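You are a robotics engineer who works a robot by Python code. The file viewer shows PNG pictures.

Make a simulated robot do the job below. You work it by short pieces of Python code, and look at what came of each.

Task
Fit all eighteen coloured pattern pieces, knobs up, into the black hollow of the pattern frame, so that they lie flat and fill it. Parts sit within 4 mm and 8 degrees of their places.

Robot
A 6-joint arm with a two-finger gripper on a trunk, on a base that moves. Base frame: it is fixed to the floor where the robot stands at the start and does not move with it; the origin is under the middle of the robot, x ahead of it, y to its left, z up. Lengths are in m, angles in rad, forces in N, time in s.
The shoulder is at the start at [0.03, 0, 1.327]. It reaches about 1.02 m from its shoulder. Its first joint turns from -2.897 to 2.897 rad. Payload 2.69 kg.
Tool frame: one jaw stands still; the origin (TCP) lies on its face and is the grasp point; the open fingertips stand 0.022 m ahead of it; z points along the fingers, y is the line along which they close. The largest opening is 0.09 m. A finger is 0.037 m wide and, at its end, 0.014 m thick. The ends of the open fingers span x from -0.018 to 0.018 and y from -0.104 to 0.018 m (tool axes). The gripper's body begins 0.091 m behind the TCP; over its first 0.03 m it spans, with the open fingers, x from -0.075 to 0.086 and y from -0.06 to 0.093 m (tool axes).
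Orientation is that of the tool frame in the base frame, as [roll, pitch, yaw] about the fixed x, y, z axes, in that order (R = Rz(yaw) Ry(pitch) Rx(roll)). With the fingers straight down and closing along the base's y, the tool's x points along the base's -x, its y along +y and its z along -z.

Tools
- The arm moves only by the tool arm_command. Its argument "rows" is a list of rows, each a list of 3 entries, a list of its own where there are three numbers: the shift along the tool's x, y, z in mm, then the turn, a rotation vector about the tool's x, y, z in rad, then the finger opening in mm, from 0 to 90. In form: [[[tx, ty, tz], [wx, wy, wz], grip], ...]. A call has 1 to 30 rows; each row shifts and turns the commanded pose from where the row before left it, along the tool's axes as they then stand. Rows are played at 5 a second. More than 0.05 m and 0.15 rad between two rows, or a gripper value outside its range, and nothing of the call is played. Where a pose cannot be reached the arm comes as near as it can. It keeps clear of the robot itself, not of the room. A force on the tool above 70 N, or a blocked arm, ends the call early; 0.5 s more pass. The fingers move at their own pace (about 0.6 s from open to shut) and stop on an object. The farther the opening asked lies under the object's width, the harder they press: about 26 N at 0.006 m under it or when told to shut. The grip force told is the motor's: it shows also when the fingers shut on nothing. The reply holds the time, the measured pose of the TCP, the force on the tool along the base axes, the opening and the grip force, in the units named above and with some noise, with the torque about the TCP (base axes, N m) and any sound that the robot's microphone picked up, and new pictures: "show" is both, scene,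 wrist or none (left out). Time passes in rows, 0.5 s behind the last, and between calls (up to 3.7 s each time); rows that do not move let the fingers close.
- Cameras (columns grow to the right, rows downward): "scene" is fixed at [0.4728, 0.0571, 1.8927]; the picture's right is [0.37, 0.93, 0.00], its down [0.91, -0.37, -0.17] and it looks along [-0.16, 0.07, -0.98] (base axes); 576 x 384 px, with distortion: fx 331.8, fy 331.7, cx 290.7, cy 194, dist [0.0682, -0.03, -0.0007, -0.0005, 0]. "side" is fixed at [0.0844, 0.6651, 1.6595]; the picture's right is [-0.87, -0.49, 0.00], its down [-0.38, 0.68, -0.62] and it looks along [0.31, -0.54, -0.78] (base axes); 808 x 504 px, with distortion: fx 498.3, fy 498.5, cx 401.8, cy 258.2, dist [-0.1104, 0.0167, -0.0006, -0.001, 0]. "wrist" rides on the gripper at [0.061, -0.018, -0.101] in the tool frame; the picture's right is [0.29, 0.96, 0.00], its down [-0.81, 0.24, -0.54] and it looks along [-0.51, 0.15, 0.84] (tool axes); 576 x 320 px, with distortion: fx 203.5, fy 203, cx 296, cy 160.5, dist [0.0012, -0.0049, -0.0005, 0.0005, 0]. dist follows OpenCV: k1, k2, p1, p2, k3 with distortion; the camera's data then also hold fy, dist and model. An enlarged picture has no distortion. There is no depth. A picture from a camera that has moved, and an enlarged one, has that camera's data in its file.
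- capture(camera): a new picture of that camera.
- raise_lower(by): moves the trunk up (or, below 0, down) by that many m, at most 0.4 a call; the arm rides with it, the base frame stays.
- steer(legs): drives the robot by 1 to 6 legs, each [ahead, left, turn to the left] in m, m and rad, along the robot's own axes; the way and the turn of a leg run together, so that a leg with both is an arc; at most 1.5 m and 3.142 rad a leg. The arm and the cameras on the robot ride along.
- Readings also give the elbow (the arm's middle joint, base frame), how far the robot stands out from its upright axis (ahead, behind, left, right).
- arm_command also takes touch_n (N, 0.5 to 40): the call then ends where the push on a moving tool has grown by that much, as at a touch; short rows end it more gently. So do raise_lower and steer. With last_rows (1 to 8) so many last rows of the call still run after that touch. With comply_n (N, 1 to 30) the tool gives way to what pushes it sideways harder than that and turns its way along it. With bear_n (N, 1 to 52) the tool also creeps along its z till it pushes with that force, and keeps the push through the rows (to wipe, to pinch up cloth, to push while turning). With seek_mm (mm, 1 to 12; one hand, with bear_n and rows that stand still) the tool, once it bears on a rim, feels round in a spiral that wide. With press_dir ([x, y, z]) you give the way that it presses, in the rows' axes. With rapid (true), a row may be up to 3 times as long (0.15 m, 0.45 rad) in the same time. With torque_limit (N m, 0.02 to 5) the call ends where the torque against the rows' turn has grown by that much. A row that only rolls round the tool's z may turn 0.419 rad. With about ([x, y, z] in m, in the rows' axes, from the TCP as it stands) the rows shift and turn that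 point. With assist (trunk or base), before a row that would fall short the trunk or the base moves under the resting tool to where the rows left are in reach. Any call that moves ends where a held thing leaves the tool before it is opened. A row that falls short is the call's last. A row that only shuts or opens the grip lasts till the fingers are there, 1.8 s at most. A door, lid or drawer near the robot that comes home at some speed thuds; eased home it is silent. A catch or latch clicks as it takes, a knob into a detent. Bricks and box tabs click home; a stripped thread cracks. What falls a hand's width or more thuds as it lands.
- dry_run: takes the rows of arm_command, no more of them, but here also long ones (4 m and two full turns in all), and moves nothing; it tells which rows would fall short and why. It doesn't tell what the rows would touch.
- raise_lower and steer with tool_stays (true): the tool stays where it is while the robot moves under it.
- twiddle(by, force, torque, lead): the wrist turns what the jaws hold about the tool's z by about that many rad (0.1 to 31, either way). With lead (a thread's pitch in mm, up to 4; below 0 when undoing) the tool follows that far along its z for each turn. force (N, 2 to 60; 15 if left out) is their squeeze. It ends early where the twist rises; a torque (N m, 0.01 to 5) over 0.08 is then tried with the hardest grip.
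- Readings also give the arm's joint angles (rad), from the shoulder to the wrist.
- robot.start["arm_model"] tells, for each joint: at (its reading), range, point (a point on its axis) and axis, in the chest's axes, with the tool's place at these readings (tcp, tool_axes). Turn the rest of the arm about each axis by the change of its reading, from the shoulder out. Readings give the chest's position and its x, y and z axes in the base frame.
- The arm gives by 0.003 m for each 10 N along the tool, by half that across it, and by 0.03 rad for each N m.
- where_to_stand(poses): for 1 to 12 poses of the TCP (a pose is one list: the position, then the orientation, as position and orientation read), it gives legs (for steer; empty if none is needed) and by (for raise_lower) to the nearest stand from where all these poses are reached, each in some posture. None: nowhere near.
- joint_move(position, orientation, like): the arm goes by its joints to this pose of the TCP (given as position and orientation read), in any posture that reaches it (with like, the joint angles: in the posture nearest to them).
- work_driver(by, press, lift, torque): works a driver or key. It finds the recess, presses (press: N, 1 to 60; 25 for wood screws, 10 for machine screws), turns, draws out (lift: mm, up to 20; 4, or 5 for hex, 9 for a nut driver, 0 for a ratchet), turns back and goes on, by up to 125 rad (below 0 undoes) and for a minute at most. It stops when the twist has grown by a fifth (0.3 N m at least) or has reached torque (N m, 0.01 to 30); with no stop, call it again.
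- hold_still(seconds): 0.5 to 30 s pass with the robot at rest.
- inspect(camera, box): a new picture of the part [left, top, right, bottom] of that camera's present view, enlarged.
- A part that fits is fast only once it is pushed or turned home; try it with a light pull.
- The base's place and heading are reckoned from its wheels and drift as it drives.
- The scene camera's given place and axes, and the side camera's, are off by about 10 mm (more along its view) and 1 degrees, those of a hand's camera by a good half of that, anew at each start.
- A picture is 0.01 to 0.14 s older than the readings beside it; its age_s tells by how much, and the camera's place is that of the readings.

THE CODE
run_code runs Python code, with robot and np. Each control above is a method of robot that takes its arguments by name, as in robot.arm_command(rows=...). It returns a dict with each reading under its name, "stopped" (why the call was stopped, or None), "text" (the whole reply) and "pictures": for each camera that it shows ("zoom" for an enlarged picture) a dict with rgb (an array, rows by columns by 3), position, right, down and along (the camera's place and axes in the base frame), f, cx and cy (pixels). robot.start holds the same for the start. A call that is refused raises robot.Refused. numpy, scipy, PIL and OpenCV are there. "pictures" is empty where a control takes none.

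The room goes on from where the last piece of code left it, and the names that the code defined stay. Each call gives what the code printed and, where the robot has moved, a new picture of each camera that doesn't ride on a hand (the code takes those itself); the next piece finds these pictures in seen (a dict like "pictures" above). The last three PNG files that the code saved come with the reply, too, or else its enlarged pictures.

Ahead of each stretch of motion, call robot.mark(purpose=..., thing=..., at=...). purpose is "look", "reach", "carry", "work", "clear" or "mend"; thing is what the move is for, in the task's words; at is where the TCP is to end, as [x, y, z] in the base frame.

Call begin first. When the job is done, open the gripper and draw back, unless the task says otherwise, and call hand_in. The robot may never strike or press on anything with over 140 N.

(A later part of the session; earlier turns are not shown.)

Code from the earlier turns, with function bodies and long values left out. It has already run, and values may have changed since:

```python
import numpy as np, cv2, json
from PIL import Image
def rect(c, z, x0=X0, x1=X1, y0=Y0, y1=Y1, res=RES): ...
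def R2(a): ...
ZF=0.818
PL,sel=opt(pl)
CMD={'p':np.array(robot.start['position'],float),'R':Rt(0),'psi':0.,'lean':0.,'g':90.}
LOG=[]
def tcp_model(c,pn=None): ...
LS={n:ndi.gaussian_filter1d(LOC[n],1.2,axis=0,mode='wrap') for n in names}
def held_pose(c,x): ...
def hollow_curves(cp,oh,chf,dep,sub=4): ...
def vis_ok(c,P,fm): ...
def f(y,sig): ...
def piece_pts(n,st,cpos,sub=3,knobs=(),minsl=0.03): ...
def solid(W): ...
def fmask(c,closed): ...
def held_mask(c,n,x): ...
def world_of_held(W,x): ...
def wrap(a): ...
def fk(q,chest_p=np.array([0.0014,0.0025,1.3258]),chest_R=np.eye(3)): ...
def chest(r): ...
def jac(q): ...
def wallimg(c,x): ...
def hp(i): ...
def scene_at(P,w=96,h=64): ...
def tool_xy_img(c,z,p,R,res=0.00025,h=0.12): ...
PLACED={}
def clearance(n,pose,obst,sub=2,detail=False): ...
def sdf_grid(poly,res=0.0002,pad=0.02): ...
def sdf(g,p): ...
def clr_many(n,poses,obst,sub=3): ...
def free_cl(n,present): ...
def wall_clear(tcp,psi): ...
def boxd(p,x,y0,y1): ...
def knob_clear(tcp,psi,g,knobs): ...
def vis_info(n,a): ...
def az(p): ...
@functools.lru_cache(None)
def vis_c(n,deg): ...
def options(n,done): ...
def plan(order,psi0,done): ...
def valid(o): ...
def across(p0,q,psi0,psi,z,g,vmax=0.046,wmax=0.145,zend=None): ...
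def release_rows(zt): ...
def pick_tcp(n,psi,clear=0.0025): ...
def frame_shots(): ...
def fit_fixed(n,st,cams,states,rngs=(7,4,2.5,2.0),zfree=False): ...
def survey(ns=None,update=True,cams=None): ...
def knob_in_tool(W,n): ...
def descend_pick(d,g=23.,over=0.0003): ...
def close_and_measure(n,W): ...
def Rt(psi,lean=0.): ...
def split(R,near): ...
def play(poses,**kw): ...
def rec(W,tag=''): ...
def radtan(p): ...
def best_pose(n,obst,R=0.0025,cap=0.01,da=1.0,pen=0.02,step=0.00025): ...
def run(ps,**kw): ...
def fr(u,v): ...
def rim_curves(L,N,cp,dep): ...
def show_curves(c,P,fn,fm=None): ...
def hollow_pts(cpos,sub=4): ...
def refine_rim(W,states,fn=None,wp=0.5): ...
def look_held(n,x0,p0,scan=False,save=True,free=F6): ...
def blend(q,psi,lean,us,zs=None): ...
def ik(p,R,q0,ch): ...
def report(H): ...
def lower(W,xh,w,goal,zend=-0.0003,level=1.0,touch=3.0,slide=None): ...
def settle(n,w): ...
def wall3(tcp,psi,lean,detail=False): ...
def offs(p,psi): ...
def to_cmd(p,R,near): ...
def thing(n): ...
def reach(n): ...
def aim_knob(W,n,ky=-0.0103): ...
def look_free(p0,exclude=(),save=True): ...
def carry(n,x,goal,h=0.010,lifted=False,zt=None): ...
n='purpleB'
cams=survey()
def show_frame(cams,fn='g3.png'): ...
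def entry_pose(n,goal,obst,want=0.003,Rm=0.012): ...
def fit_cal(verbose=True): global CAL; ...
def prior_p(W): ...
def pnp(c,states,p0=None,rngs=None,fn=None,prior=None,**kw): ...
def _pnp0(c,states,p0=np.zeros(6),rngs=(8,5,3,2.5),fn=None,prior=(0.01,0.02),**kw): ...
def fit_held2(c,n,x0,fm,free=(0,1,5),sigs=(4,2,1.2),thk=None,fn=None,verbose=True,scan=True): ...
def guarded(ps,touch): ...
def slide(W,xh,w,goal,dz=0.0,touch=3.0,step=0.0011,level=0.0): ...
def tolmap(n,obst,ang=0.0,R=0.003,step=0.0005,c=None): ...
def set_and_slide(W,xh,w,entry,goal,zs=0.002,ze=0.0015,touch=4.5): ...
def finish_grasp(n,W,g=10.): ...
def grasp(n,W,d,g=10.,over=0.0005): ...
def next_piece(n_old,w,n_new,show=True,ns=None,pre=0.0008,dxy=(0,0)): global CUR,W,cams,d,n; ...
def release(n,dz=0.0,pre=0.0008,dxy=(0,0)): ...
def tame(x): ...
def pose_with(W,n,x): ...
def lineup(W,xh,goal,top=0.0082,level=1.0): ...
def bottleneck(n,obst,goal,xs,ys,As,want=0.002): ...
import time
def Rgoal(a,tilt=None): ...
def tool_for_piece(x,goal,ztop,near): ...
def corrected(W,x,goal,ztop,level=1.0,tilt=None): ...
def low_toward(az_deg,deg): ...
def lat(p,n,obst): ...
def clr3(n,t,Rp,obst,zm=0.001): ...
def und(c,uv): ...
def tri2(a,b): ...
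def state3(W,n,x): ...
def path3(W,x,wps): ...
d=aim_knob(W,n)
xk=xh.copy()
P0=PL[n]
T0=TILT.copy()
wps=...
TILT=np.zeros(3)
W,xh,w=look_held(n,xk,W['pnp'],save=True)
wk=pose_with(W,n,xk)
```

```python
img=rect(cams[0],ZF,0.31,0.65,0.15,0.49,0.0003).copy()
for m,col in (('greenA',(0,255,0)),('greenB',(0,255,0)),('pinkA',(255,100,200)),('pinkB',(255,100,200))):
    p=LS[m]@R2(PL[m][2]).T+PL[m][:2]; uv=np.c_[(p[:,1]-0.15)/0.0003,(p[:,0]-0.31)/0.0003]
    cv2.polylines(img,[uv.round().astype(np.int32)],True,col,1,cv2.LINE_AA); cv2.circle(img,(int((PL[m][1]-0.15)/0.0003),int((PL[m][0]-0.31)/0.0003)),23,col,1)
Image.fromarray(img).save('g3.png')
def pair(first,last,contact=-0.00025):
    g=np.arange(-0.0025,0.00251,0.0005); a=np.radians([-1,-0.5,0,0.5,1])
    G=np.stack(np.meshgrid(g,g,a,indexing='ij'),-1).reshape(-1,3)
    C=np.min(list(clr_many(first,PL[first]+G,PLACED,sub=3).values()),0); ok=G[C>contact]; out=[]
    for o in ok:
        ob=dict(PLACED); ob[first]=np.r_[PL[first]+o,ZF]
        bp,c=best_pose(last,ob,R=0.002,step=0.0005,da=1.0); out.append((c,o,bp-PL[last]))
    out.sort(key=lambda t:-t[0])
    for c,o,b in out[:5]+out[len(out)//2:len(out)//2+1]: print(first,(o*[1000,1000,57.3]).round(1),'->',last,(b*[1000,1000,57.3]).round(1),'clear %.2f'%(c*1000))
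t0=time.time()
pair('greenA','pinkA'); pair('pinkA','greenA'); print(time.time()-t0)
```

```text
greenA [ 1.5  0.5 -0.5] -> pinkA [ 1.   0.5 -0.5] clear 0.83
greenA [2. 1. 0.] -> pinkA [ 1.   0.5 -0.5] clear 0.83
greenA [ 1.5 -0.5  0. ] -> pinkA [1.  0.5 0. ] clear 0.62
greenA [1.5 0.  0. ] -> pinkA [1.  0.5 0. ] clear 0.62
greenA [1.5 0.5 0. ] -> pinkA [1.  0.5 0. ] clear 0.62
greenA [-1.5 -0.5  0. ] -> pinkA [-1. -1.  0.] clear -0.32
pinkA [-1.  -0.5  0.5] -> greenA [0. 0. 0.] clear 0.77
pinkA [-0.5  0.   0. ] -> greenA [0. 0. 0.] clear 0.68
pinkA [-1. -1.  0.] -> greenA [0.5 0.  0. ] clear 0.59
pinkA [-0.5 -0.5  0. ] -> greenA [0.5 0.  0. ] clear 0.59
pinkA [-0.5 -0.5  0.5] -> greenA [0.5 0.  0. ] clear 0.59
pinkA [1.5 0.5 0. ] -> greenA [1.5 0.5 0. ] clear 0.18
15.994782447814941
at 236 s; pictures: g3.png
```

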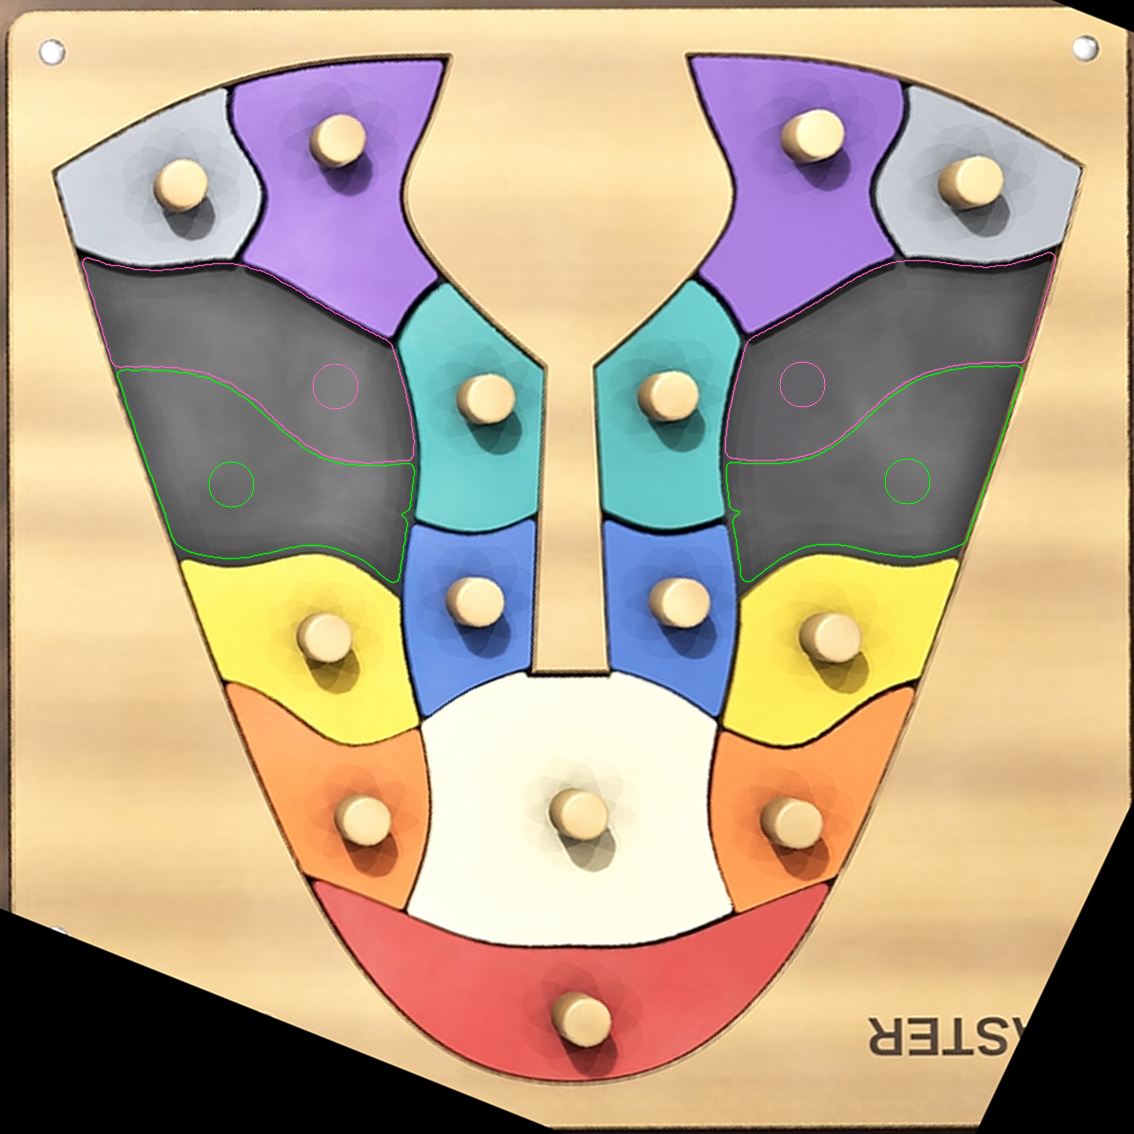

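```python
W,xh,w=grasp(n,W,d)
assert 0.012<LOG[-1]['finger_gap']<0.0145
goal=PL[n]+[0.0016,0.0005,np.radians(-0.2)]
entry=entry_pose(n,goal,PLACED,want=0.0027,Rm=0.016)
for u in np.linspace(0,1,7): print(round(u,2),clearance(n,goal+(entry-goal)*u,PLACED,detail=True))
xh=tame(xh)
carry(n,xh,entry-[0.001,0.0015,0],h=0.012)
W,xh,w=look_held(n,xh,None,save=True); rec(W,'hover'); state3(W,n,xh)
print('to entry',((entry-w[:3])[:2]*1000).round(2))
```

```text
t 238.0 pos [0.4143, -0.1793, 0.8276] err [2.4 1.6 2.9] [ 0.25  0.27 -0.35] F [-0.2, -1.1, 1.3] gap 0.0221 0.0 stop stopped in row 6: the force on the tool changed by as much as was asked; the commanded pose now lies on the row's line, as far along as the tool got
pnp n 180 mad 0.17 vs prior [-0.4 -1.8 -1.8  0.4  0.4 -0.1]
true-cmd [5.1  1.02 8.72] [0.49 0.43 0.2 ] true-fk [2.1  1.36 6.44] [1.2 3.8 7.1]
to go [-1.14 -0.88  0.05] tilt [-2.76  0.19]
t 238.8 pos [0.4142, -0.1792, 0.8278] err [2.3 1.7 2.1] [ 0.12 -0.15 -0.18] F [0.7, -0.1, 1.1] gap 0.013 11.8 stop None
held greenA mm [ 0.02 -7.96 22.47] deg [ 2.69 -0.29 82.1 ] out 0.32 n 312 score 4.591
pnp n 138 mad 0.24 vs prior [ 0.1 -1.4 -1.   0.6 -0.1 -0.1]
rim refine [-1.55  0.62 -0.74  3.31  2.73 -1.95] score 4.38 n 301
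piece-nominal mm [ -45.59 -400.36] deg -138.43 top-ZF -6.07 (-6.2..-5.8) | true-cmd [4.52 0.43 9.13] [0.57 0.12 0.48] true-fk [1.5 0.5 6.7] [ 4.6  4.3 10.1]
on table: moved [2.98 0.52] -2.54 z 0.43
entry [-12.  -2.] 0.0 clear 2.72 goal clear 0.09
0.0 {'wall': 0.69, 'blueB': 0.39, 'yellowB': 0.09, 'tealA': 0.84}
0.17 {'wall': 1.09, 'blueB': 0.96, 'yellowB': 1.49, 'tealA': 1.38}
0.33 {'wall': 1.42, 'blueB': 1.6, 'yellowB': 2.94, 'tealA': 1.73}
0.5 {'wall': 1.76, 'blueB': 2.25, 'yellowB': 4.28, 'tealA': 2.06}
0.67 {'wall': 2.07, 'blueB': 2.88, 'yellowB': 5.65, 'tealA': 2.4}
0.83 {'wall': 2.4, 'blueB': 3.55, 'yellowB': 7.03, 'tealA': 2.62}
1.0 {'wall': 2.64, 'blueB': 4.3, 'yellowB': 8.5, 'tealA': 2.75}
rows 25 wall 37.7 every row is in reach
t 244.8 pos [0.438, 0.2233, 0.8463] err [2.1 3.  3.9] [ 0.06  0.24 -0.5 ] F [0.2, -0.1, 0.3] gap 0.013 11.6 stop None
held greenA mm [-0.01 -7.95 22.62] deg [ 2.95 -0.29 82.04] out 0.34 n 312 score 4.643
pnp n 1190 mad 0.31 vs prior [-0.1 -0.6 -0.2  0.4 -1.1  0.2]
rim refine [-0.16 -0.01  0.02  0.04  0.32 -0.03] score 5.34 n 2862
piece-nominal mm [-10.43  -0.26] deg -0.58 top-ZF 12.52 (12.3..12.9) | true-cmd [ 3.72  2.78 11.16] [-0.06  0.16 -0.2 ] true-fk [0.1 2.3 5.4] [-6.1 -0.2  6.2]
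clearance {'wall': 3.89, 'blueB': 3.19, 'yellowB': 8.83, 'tealA': 1.53}
tilt 0.4 deg, low toward -61 ({}, {}, (np.float64(6.3), np.float64(6.9)))
to entry [ 0.03 -1.24]
at 245 s; pictures: scene, side, g1.png, g2.png
```

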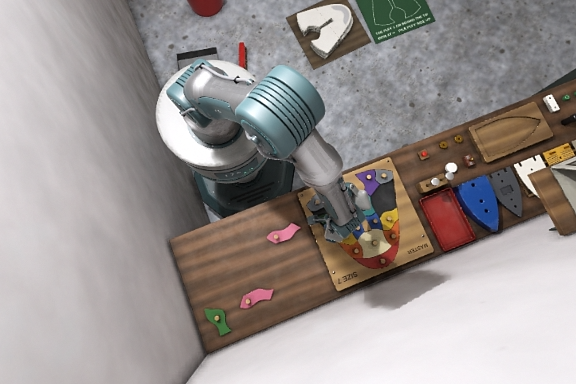

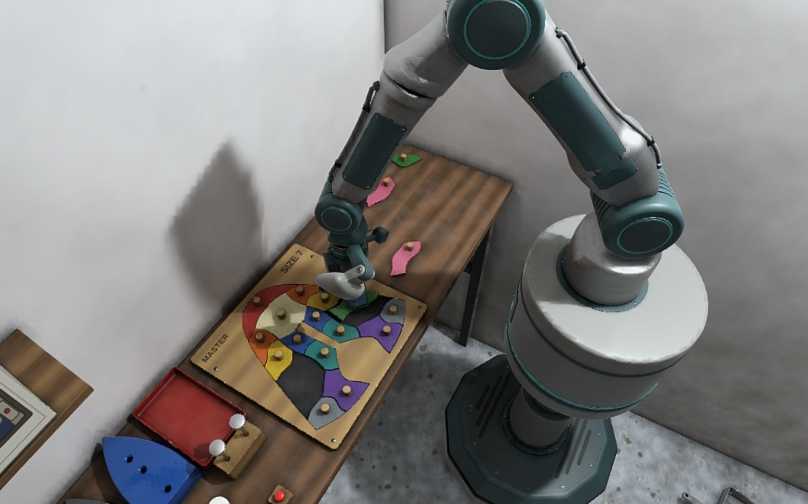

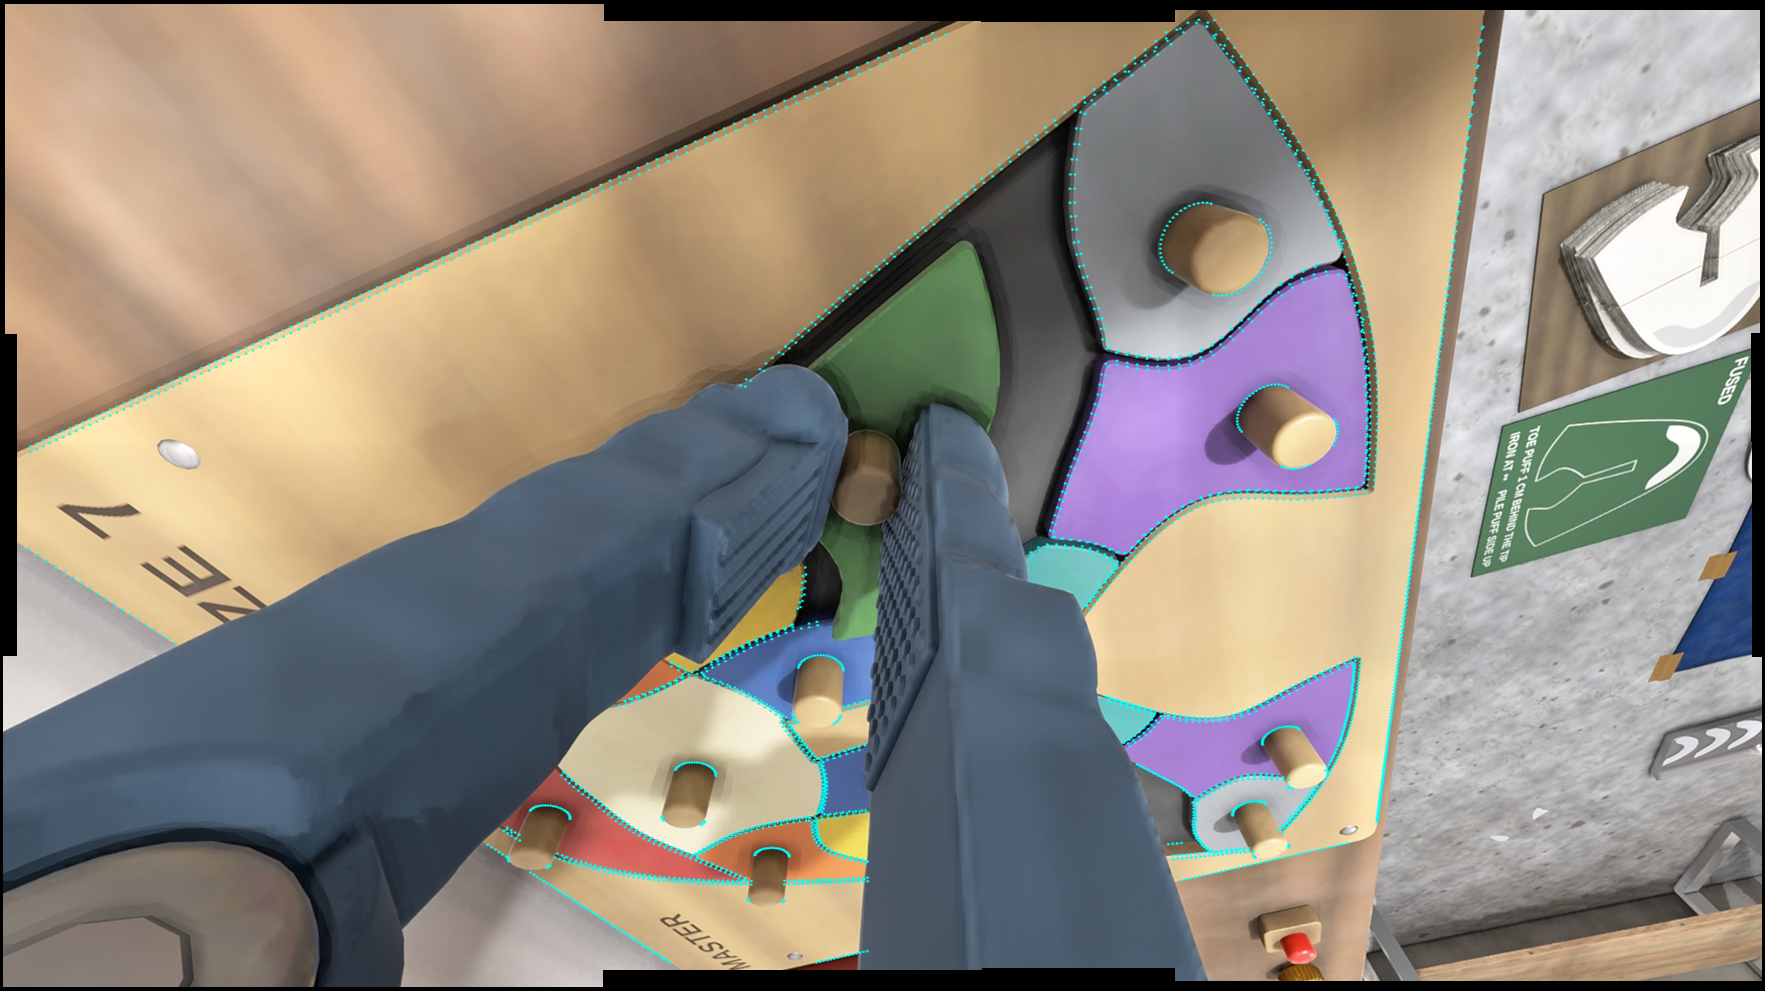

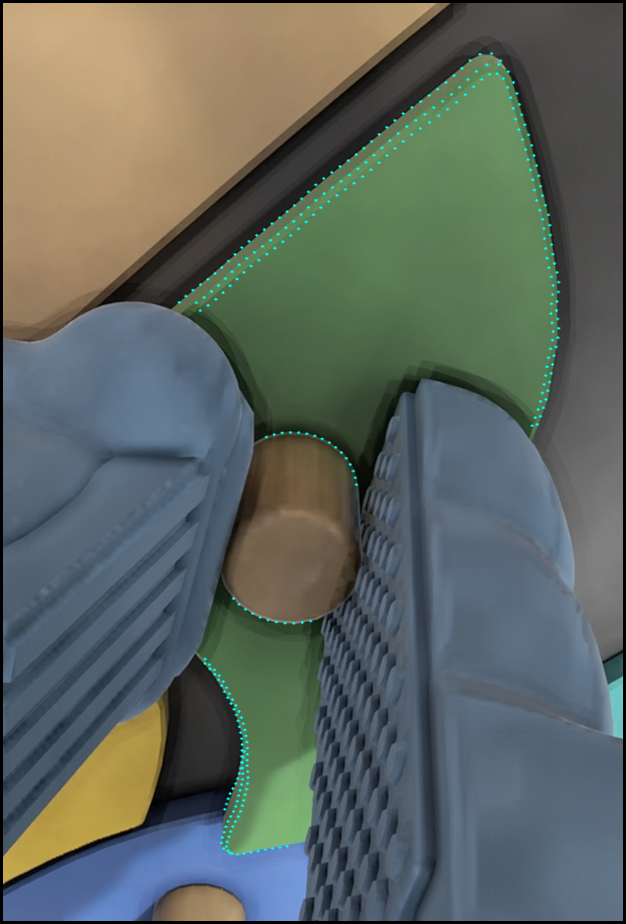

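```python
xk=xh.copy()
r=set_and_slide(W,xh,w,entry+[0,0.0003,0],PL[n]+[0.0017,0.0005,np.radians(-0.2)],zs=0.0024,ze=0.0016)
W,xh,w=look_held(n,xh,W['pnp'],save=True); rec(W,'slid')
wk=pose_with(W,n,xk); print(LOG[-1]['contact_force'])
```

```text
t 247.1 pos [0.4508, 0.2241, 0.8344] err [2.9 2.9 3. ] [ 0.42  0.03 -0.48] F [0.3, 1.3, 0.2] gap 0.013 12.1 stop None
held greenA mm [ 0.09 -8.02 22.48] deg [ 3.09 -0.2  82.07] out 0.39 n 282 score 5.058
pnp n 1171 mad 0.31 vs prior [-0.4 -0.6  0.3  0.1 -0.5  0.4]
rim refine [-0.2   0.02  0.01  0.11  0.55 -0.03] score 5.25 n 2621
piece-nominal mm [ 1.24 -0.18] deg -0.06 top-ZF 1.26 (1.1..1.4) | true-cmd [ 3.2   2.14 10.68] [ 0.11  0.03 -0.09] true-fk [0.3 2.6 4.9] [-5.6  0.4  6.5]
clearance {'wall': 0.18, 'blueB': 1.04, 'yellowB': 0.09, 'tealA': 1.54}
with kept in-hand pose: off [ 1.24 -0.06] deg -0.09 top-ZF 1.12 (0.9..1.3) {'wall': 0.3, 'blueB': 0.93, 'yellowB': 0.13, 'tealA': 1.42}
[0.3, 1.3, 0.2]
at 247 s; pictures: scene, side, g1.png, g2.png
```

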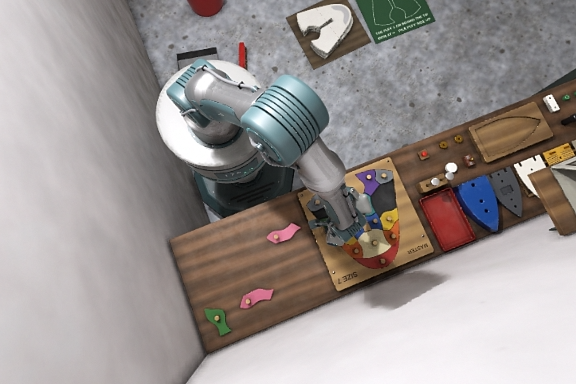

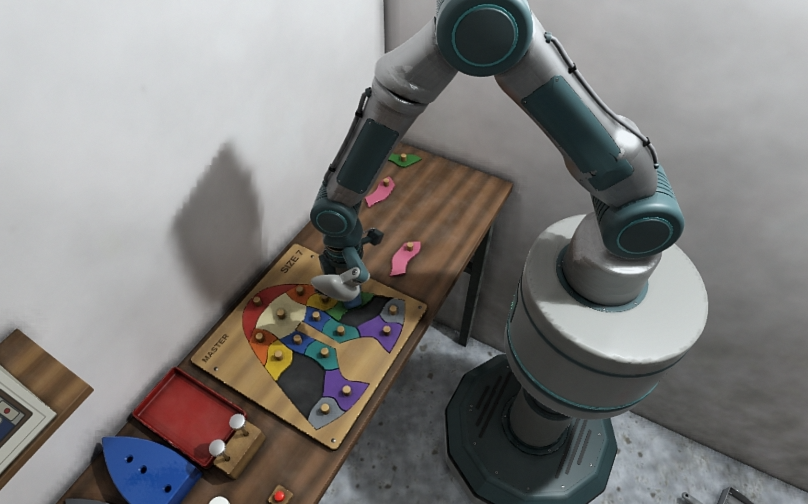

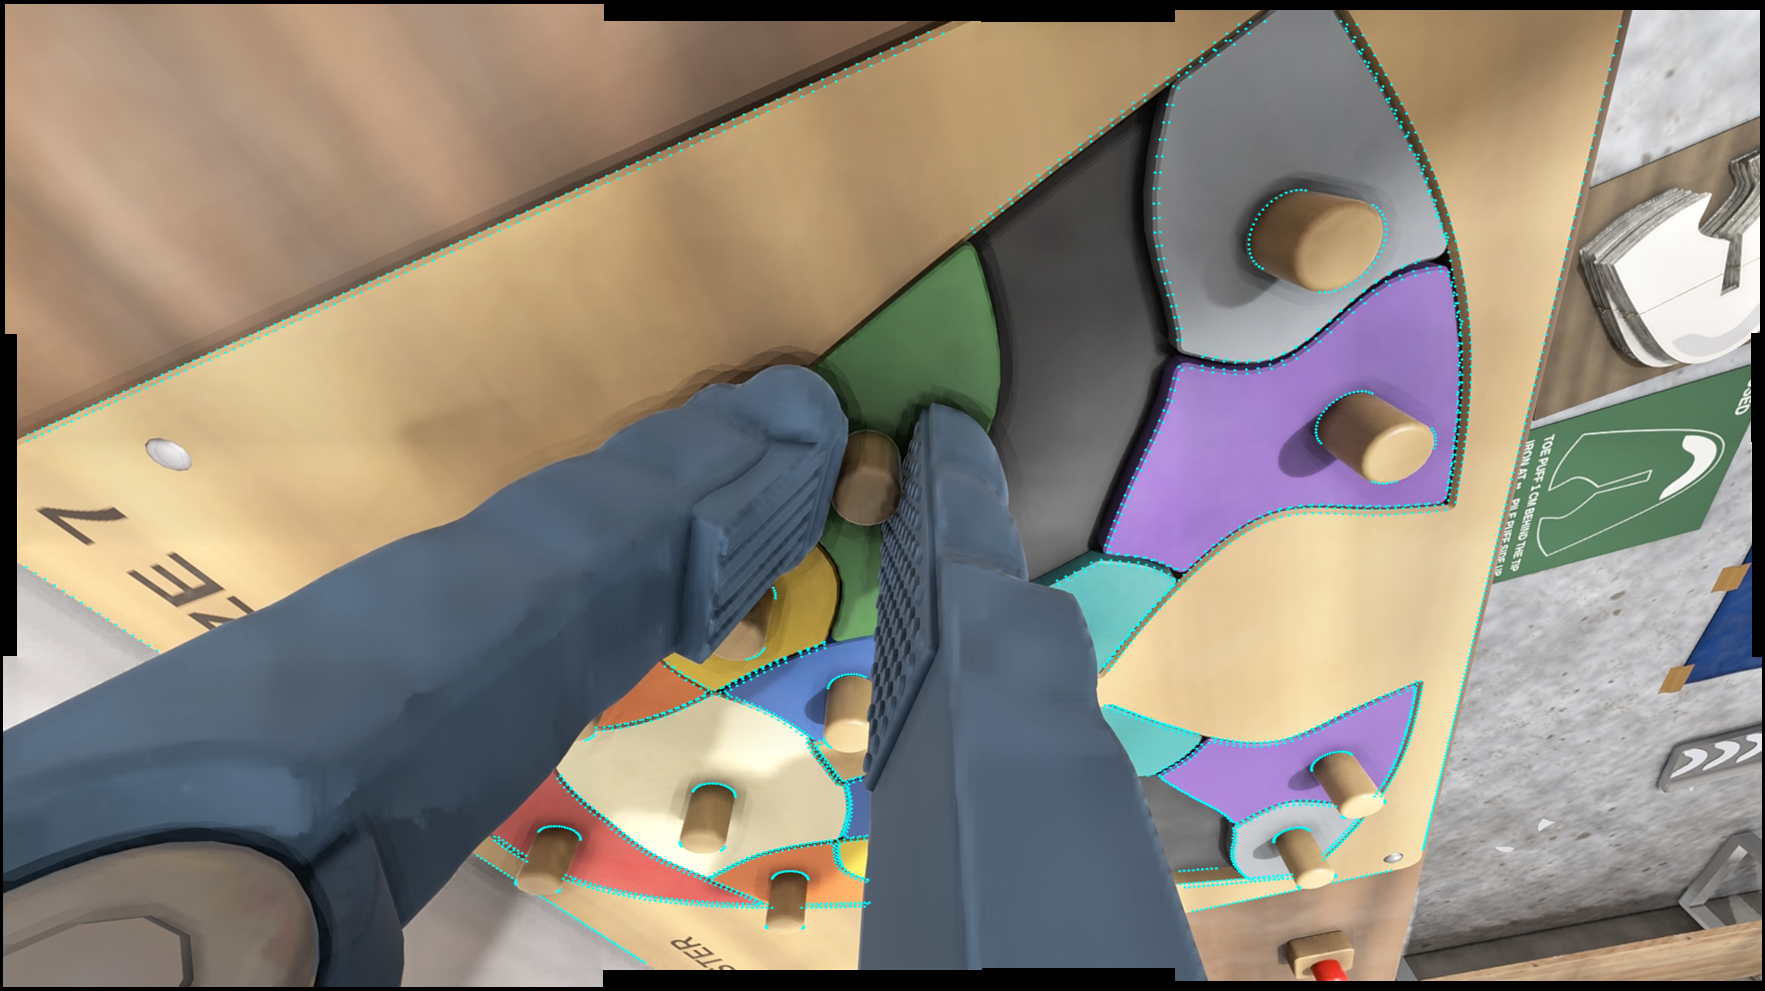

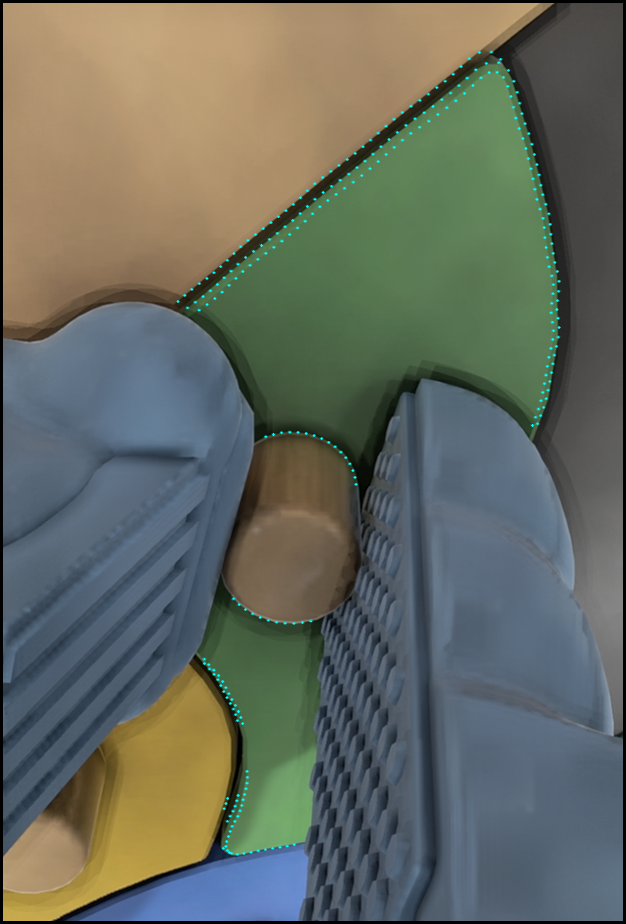

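```python
next_piece('greenA',wk,'greenB',pre=0.0,dxy=(0.0006,0.0006))
print(wall3(tcp_model(W)[0],CMD['psi'],CMD['lean'],detail=True), LOG[-1]['contact_force'])
pair('greenB','pinkB')
```

```text
t 248.9 pos [0.4487, 0.2246, 0.8631] err [3.6 2.1 6.5] [ 0.29  0.05 -0.42] F [0.1, 0.3, -0.1] gap 0.02 0.2 stop None
rows 16 wall 11.5 every row is in reach
t 252.8 pos [0.5808, -0.2076, 0.8468] err [2.  0.5 1.5] [ 0.18  0.17 -0.09] F [-0.8, 0.1, 0.4] gap 0.0218 0.1 stop None
greyA    off [-0.64 -1.06] -0.18 moved [-0.01 -0.01] -0.02 z -0.22 [0.71, 0.94]
purpleA  off [-0.12 -0.16] -0.19 moved [-0.01  0.  ] -0.0 z -0.12 [0.93, 0.77]
red      off [ 0.83 -0.3 ] -0.45 moved [-0.02 -0.  ] -0.0 z 0.15 [0.29, 0.63]
purpleB  off [-0.68  0.13] 0.07 moved [-0.01  0.01] -0.01 z -0.33 [0.92, 0.92]
cream    off [ 0.61 -0.17] 0.3 moved [-0.  0.] -0.0 z -0.49 [0.77, 0.99]
orangeA  off [ 0.81 -0.02] -0.29 moved [-0.01 -0.02] 0.03 z -0.26 [0.38, 0.89]
orangeB  off [ 1.89 -0.71] -0.49 moved [-0.01  0.01] 0.03 z -0.66 [0.53, 0.6]
blueB    off [1.06 0.44] 0.08 moved [-0.01  0.01] -0.03 z -0.46 [0.71, 0.73]
blueA    off [ 1.14 -0.38] 0.46 moved [-0.01  0.  ] 0.01 z -0.27 [0.55, 0.68]
tealB    off [-0.1  -0.82] 0.38 moved [-0.    0.01] 0.01 z -0.34 [0.67, 0.72]
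yellowB  off [1.45 0.32] 0.03 moved [-0.01  0.  ] -0.02 z -0.59 [0.61, 1.0]
greyB    off [-0.56  1.12] -0.03 moved [0.   0.01] 0.02 z -0.67 [0.59, 0.82]
yellowA  off [1.83 0.03] 0.08 moved [0.   0.01] 0.0 z -0.71 [0.76, 0.9]
tealA    off [0.69 1.05] 0.0 moved [-0.  0.] 0.01 z -0.44 [0.81, 0.91]
greenA   off [2.09 0.18] -0.16 moved [ 0.25 -0.37] -0.08 z -0.16 [0.61, 0.52]
pnp n 175 mad 0.32 vs prior [-0.9  2.1  0.8 -0.  -0.4 -0.4]
true-cmd [4.21 0.24 8.87] [-0.08  0.29  0.25] true-fk [3.42 2.73 6.18] [-5.1  3.3  6.8]
to go [ -1.6   -0.14 -19.7 ] tilt [-2.69  0.11]
(np.float64(16.1), 7, np.float64(11.6), 1) [-0.8, 0.1, 0.4]
greenB [ 2.  -0.5  0. ] -> pinkB [ 1.5 -0.5  0.5] clear 0.74
greenB [ 2.  -0.5  0.5] -> pinkB [ 1.5 -0.5  0.5] clear 0.74
greenB [2. 0. 0.] -> pinkB [ 1.5 -0.5  0.5] clear 0.74
greenB [ 1.5 -0.5  0. ] -> pinkB [ 1.  -0.5  0. ] clear 0.59
greenB [ 1.5 -0.5  0.5] -> pinkB [ 1.  -0.5  0. ] clear 0.59
greenB [-1. -1.  0.] -> pinkB [-1.  -0.5 -0.5] clear -0.24
at 253 s; pictures: scene, side, g3.png
```

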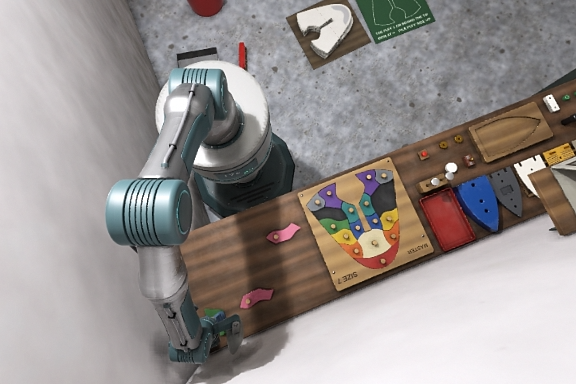

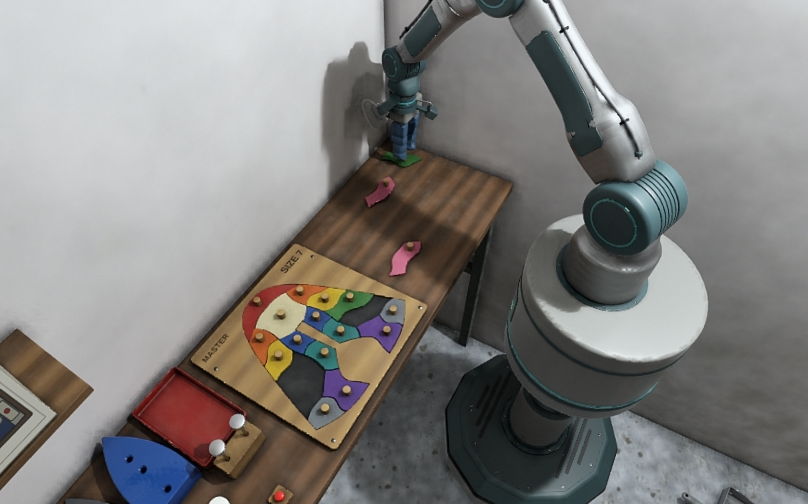

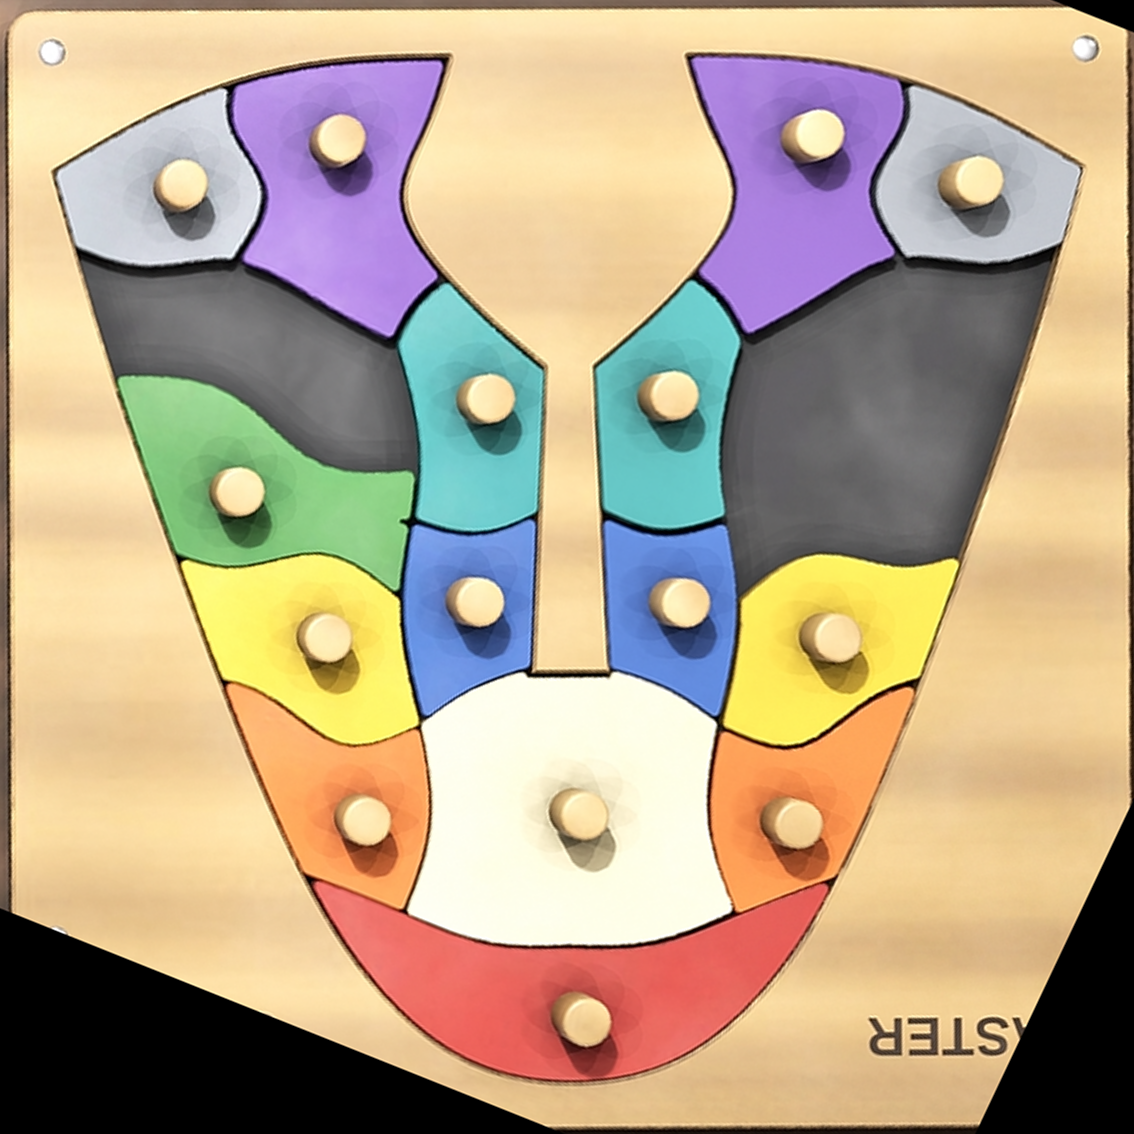

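```python
W,xh,w=grasp(n,W,d)
assert 0.012<LOG[-1]['finger_gap']<0.0145
goal=PL[n]+[0.0018,-0.0004,np.radians(0.2)]
entry=entry_pose(n,goal,PLACED,want=0.0027,Rm=0.016)
for u in np.linspace(0,1,7): print(round(u,2),clearance(n,goal+(entry-goal)*u,PLACED,detail=True))
xh=tame(xh)
carry(n,xh,entry-[0.0015,0.0012,0],h=0.012)
W,xh,w=look_held(n,xh,None,save=True); rec(W,'hover'); state3(W,n,xh)
print('to entry',((entry-w[:3])[:2]*1000).round(2))
```

```text
t 254.2 pos [0.5786, -0.2088, 0.8278] err [ 1.4 -0.6  2.7] [ 0.07  0.12 -0.09] F [0.0, -0.4, 3.3] gap 0.0218 0.1 stop None
pnp n 153 mad 0.34 vs prior [-1.1  1.4  0.8  0.1 -0.4  0.2]
true-cmd [3.79 0.58 9.74] [-0.12  0.18  0.29] true-fk [2.93 2.43 5.69] [-4.8  3.5  6.4]
to go [ 0.37 -0.32 -0.38] tilt [-2.66  0.01]
t 255.1 pos [0.5794, -0.2073, 0.8281] err [2.2 0.9 3. ] [ 0.35  0.23 -0.49] F [-1.2, -0.4, 4.5] gap 0.0131 14.8 stop None
held greenB mm [-1.02 -9.19 22.6 ] deg [ 5.63 -0.77 -0.31] out 0.28 n 312 score 3.488
pnp n 117 mad 0.31 vs prior [-0.1  0.8  1.6  0.1 -0.5 -0. ]
rim refine [ 0.81  0.32 -0.47  2.82 -4.36  1.21] score 5.59 n 222
piece-nominal mm [ 126.13 -637.71] deg 83.31 top-ZF -4.68 (-5.9..-3.2) | true-cmd [ 2.31  0.81 11.26] [-0.12  0.32 -0.29] true-fk [2.2 3.6 5.2] [-8.7  5.5  3.2]
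on table: moved [-0.97  1.63] -0.7 z 1.82
entry [-15.5   2.5] 0.0 clear 2.76 goal clear 0.21
0.0 {'wall': 0.48, 'blueA': 0.19, 'tealB': 0.33, 'yellowA': 0.26}
0.17 {'wall': 0.94, 'blueA': 1.03, 'tealB': 1.11, 'yellowA': 2.13}
0.33 {'wall': 1.33, 'blueA': 1.84, 'tealB': 1.76, 'yellowA': 3.9}
0.5 {'wall': 1.76, 'blueA': 2.55, 'tealB': 2.12, 'yellowA': 5.79}
0.67 {'wall': 2.11, 'blueA': 3.35, 'tealB': 2.55, 'yellowA': 7.6}
0.83 {'wall': 2.43, 'blueA': 4.38, 'tealB': 2.64, 'yellowA': 9.41}
1.0 {'wall': 2.75, 'blueA': 5.37, 'tealB': 2.79}
rows 23 wall 6.4 every row is in reach
t 260.8 pos [0.4508, 0.4279, 0.8485] err [7.1 3.2 5.8] [ 0.15  0.22 -0.48] F [0.5, 0.6, -0.9] gap 0.0131 15.3 stop None
held greenB mm [-1.15 -9.26 22.71] deg [ 5.56 -0.73 -0.33] out 0.26 n 307 score 3.981
pnp n 1050 mad 0.35 vs prior [-2.5 -2.6 -2.6 -0.6 -0.3 -0.3]
rim refine [-0.29 -0.13 -0.03 -0.41  1.03 -0.76] score 5.19 n 2919
piece-nominal mm [-11.53   2.86] deg 0.03 top-ZF 14.45 (13.9..15.2) | true-cmd [ 6.34  2.31 13.15] [ 0.25  0.29 -0.03] true-fk [0.2 2.6 5.9] [-0.3  3.6  8. ]
clearance {'wall': 1.32, 'blueA': 5.56, 'tealB': 3.73, 'yellowA': 9.31}
tilt 1.2 deg, low toward 37 ({}, {}, (np.float64(7.9), np.float64(9.2)))
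to entry [-2.17 -0.76]
at 261 s; pictures: scene, side, g1.png, g2.png
```

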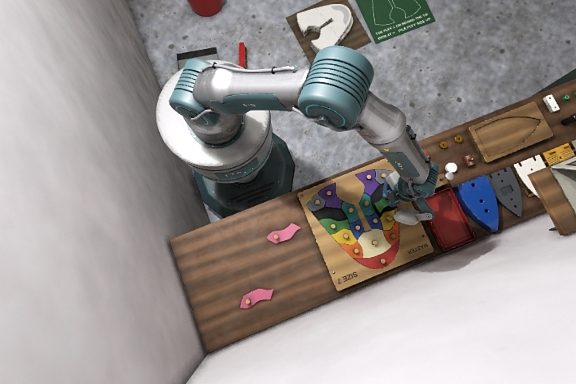

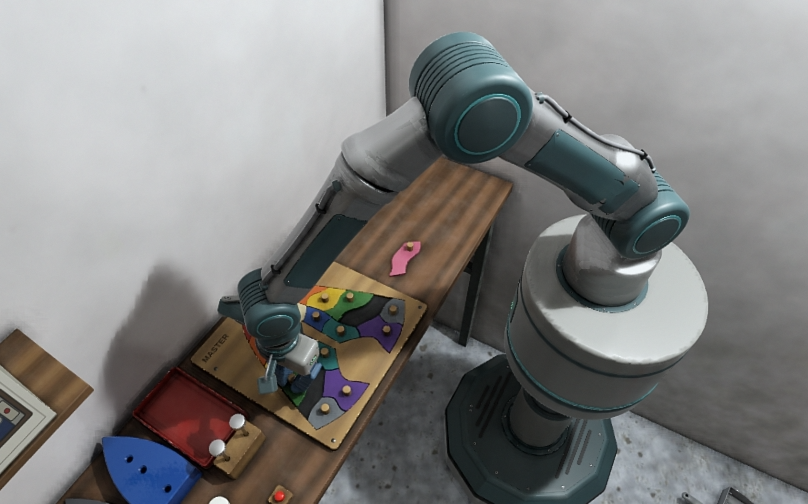

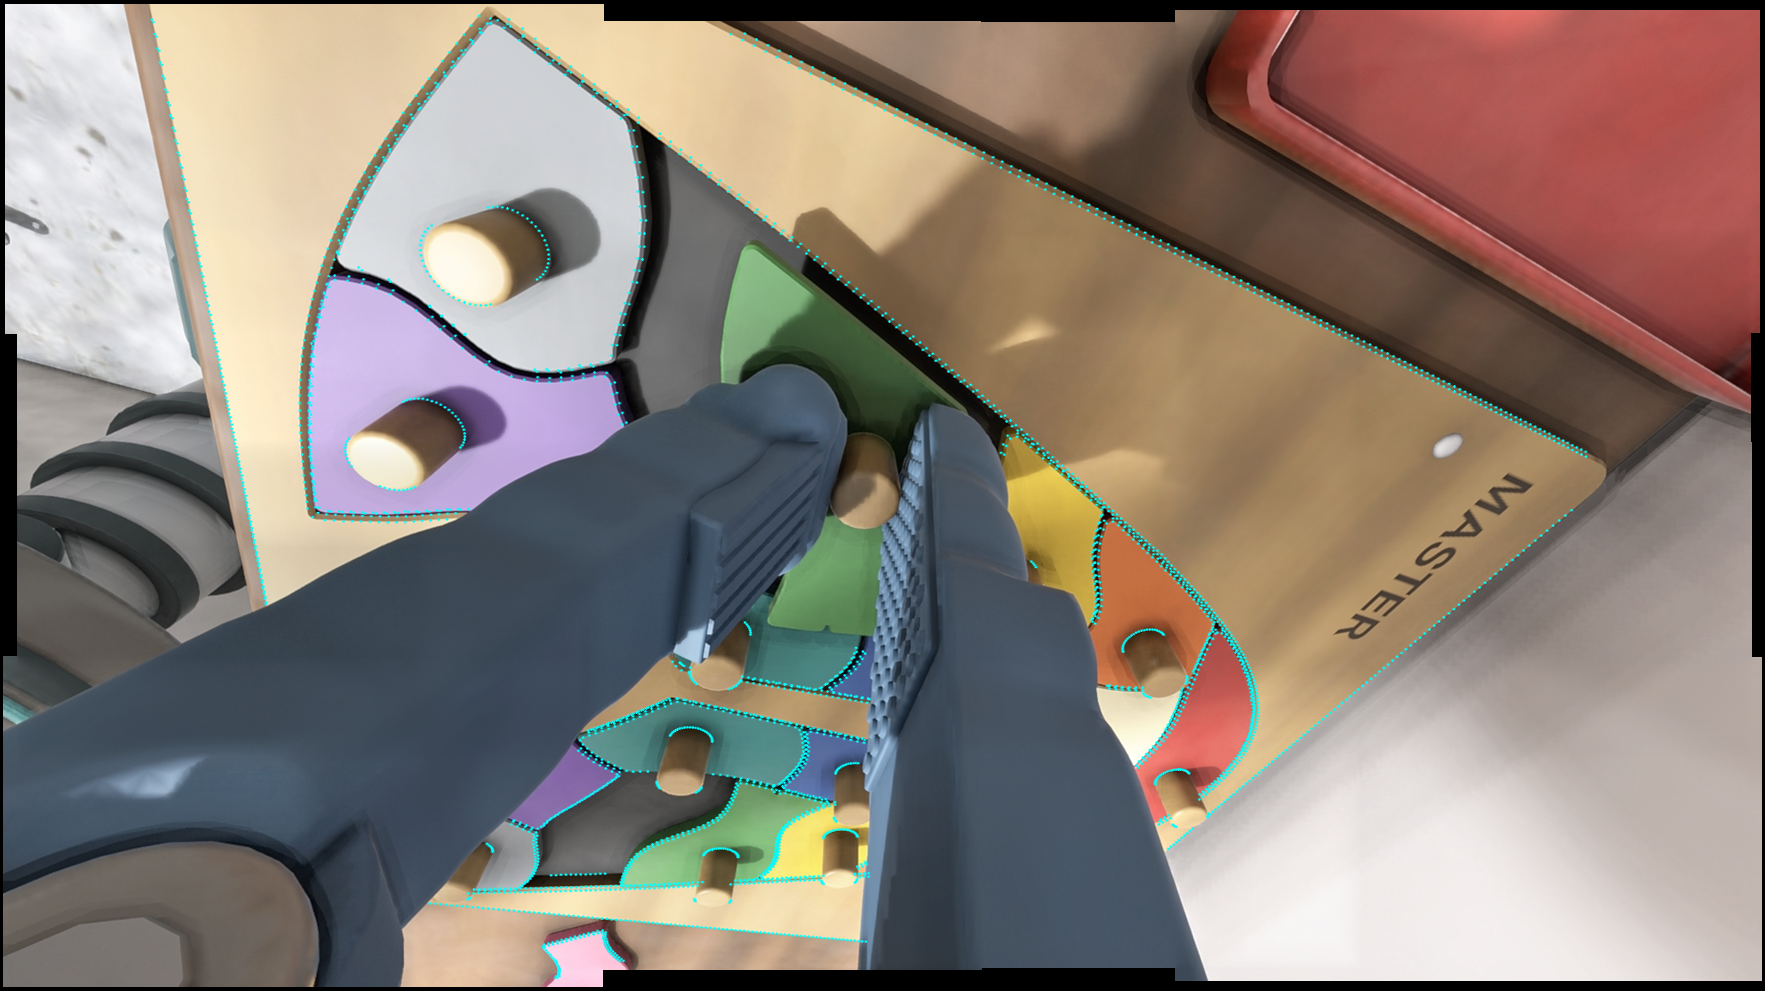

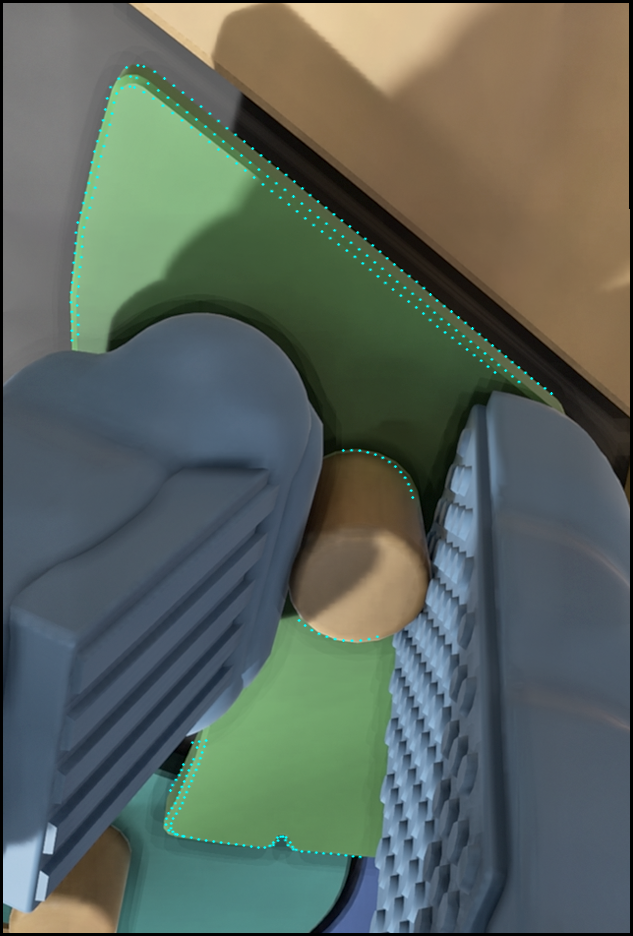

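```python
xk=xh.copy()
r=set_and_slide(W,xh,w,entry+[0.0008,0.0001,0],PL[n]+[0.0022,-0.0004,np.radians(0.2)],zs=0.0042,ze=0.0036)
W,xh,w=look_held(n,xh,W['pnp'],save=True); rec(W,'slid')
wk=pose_with(W,n,xk); print(LOG[-1]['contact_force']); state3(W,n,xk)
```

```text
t 263.3 pos [0.4633, 0.4226, 0.8364] err [6.3 1.5 4.4] [ 0.03  0.34 -0.54] F [-1.3, 0.2, 0.0] gap 0.0131 14.9 stop None
held greenB mm [-0.36 -8.74 21.79] deg [ 4.05 -0.3   0.26] out 0.34 n 274 score 3.531
pnp n 762 mad 0.67 vs prior [-1.4 -0.9  0.1 -1.9  0.1  5. ]
rim refine [ 0.14 -1.65 -1.46 -2.48 -0.21 -2.23] score 4.31 n 2581
piece-nominal mm [ 3.81 -1.33] deg 0.47 top-ZF 1.88 (1.2..2.4) | true-cmd [ 7.67  0.63 10.43] [-0.01  0.43 -0.36] true-fk [1.9 2.2 5.4] [-2.5  1.1  4.2]
clearance {'wall': 0.64, 'blueA': -0.92, 'tealB': -0.78, 'yellowA': -1.96}
with kept in-hand pose: off [ 3.47 -2.15] deg -0.14 top-ZF 0.91 (0.8..1.2) {'wall': 1.5, 'blueA': -1.87, 'tealB': -1.56, 'yellowA': -1.7}
[-1.3, 0.2, 0.0]
tilt 0.3 deg, low toward 62 ({'wall': 1.5, 'blueA': -1.89, 'tealB': -1.58, 'yellowA': -1.7}, {'blueA': -4.94, 'tealB': -4.86, 'yellowA': -5.21}, (np.float64(-5.2), np.float64(-4.8)))
at 263 s; pictures: scene, side, g1.png, g2.png
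```

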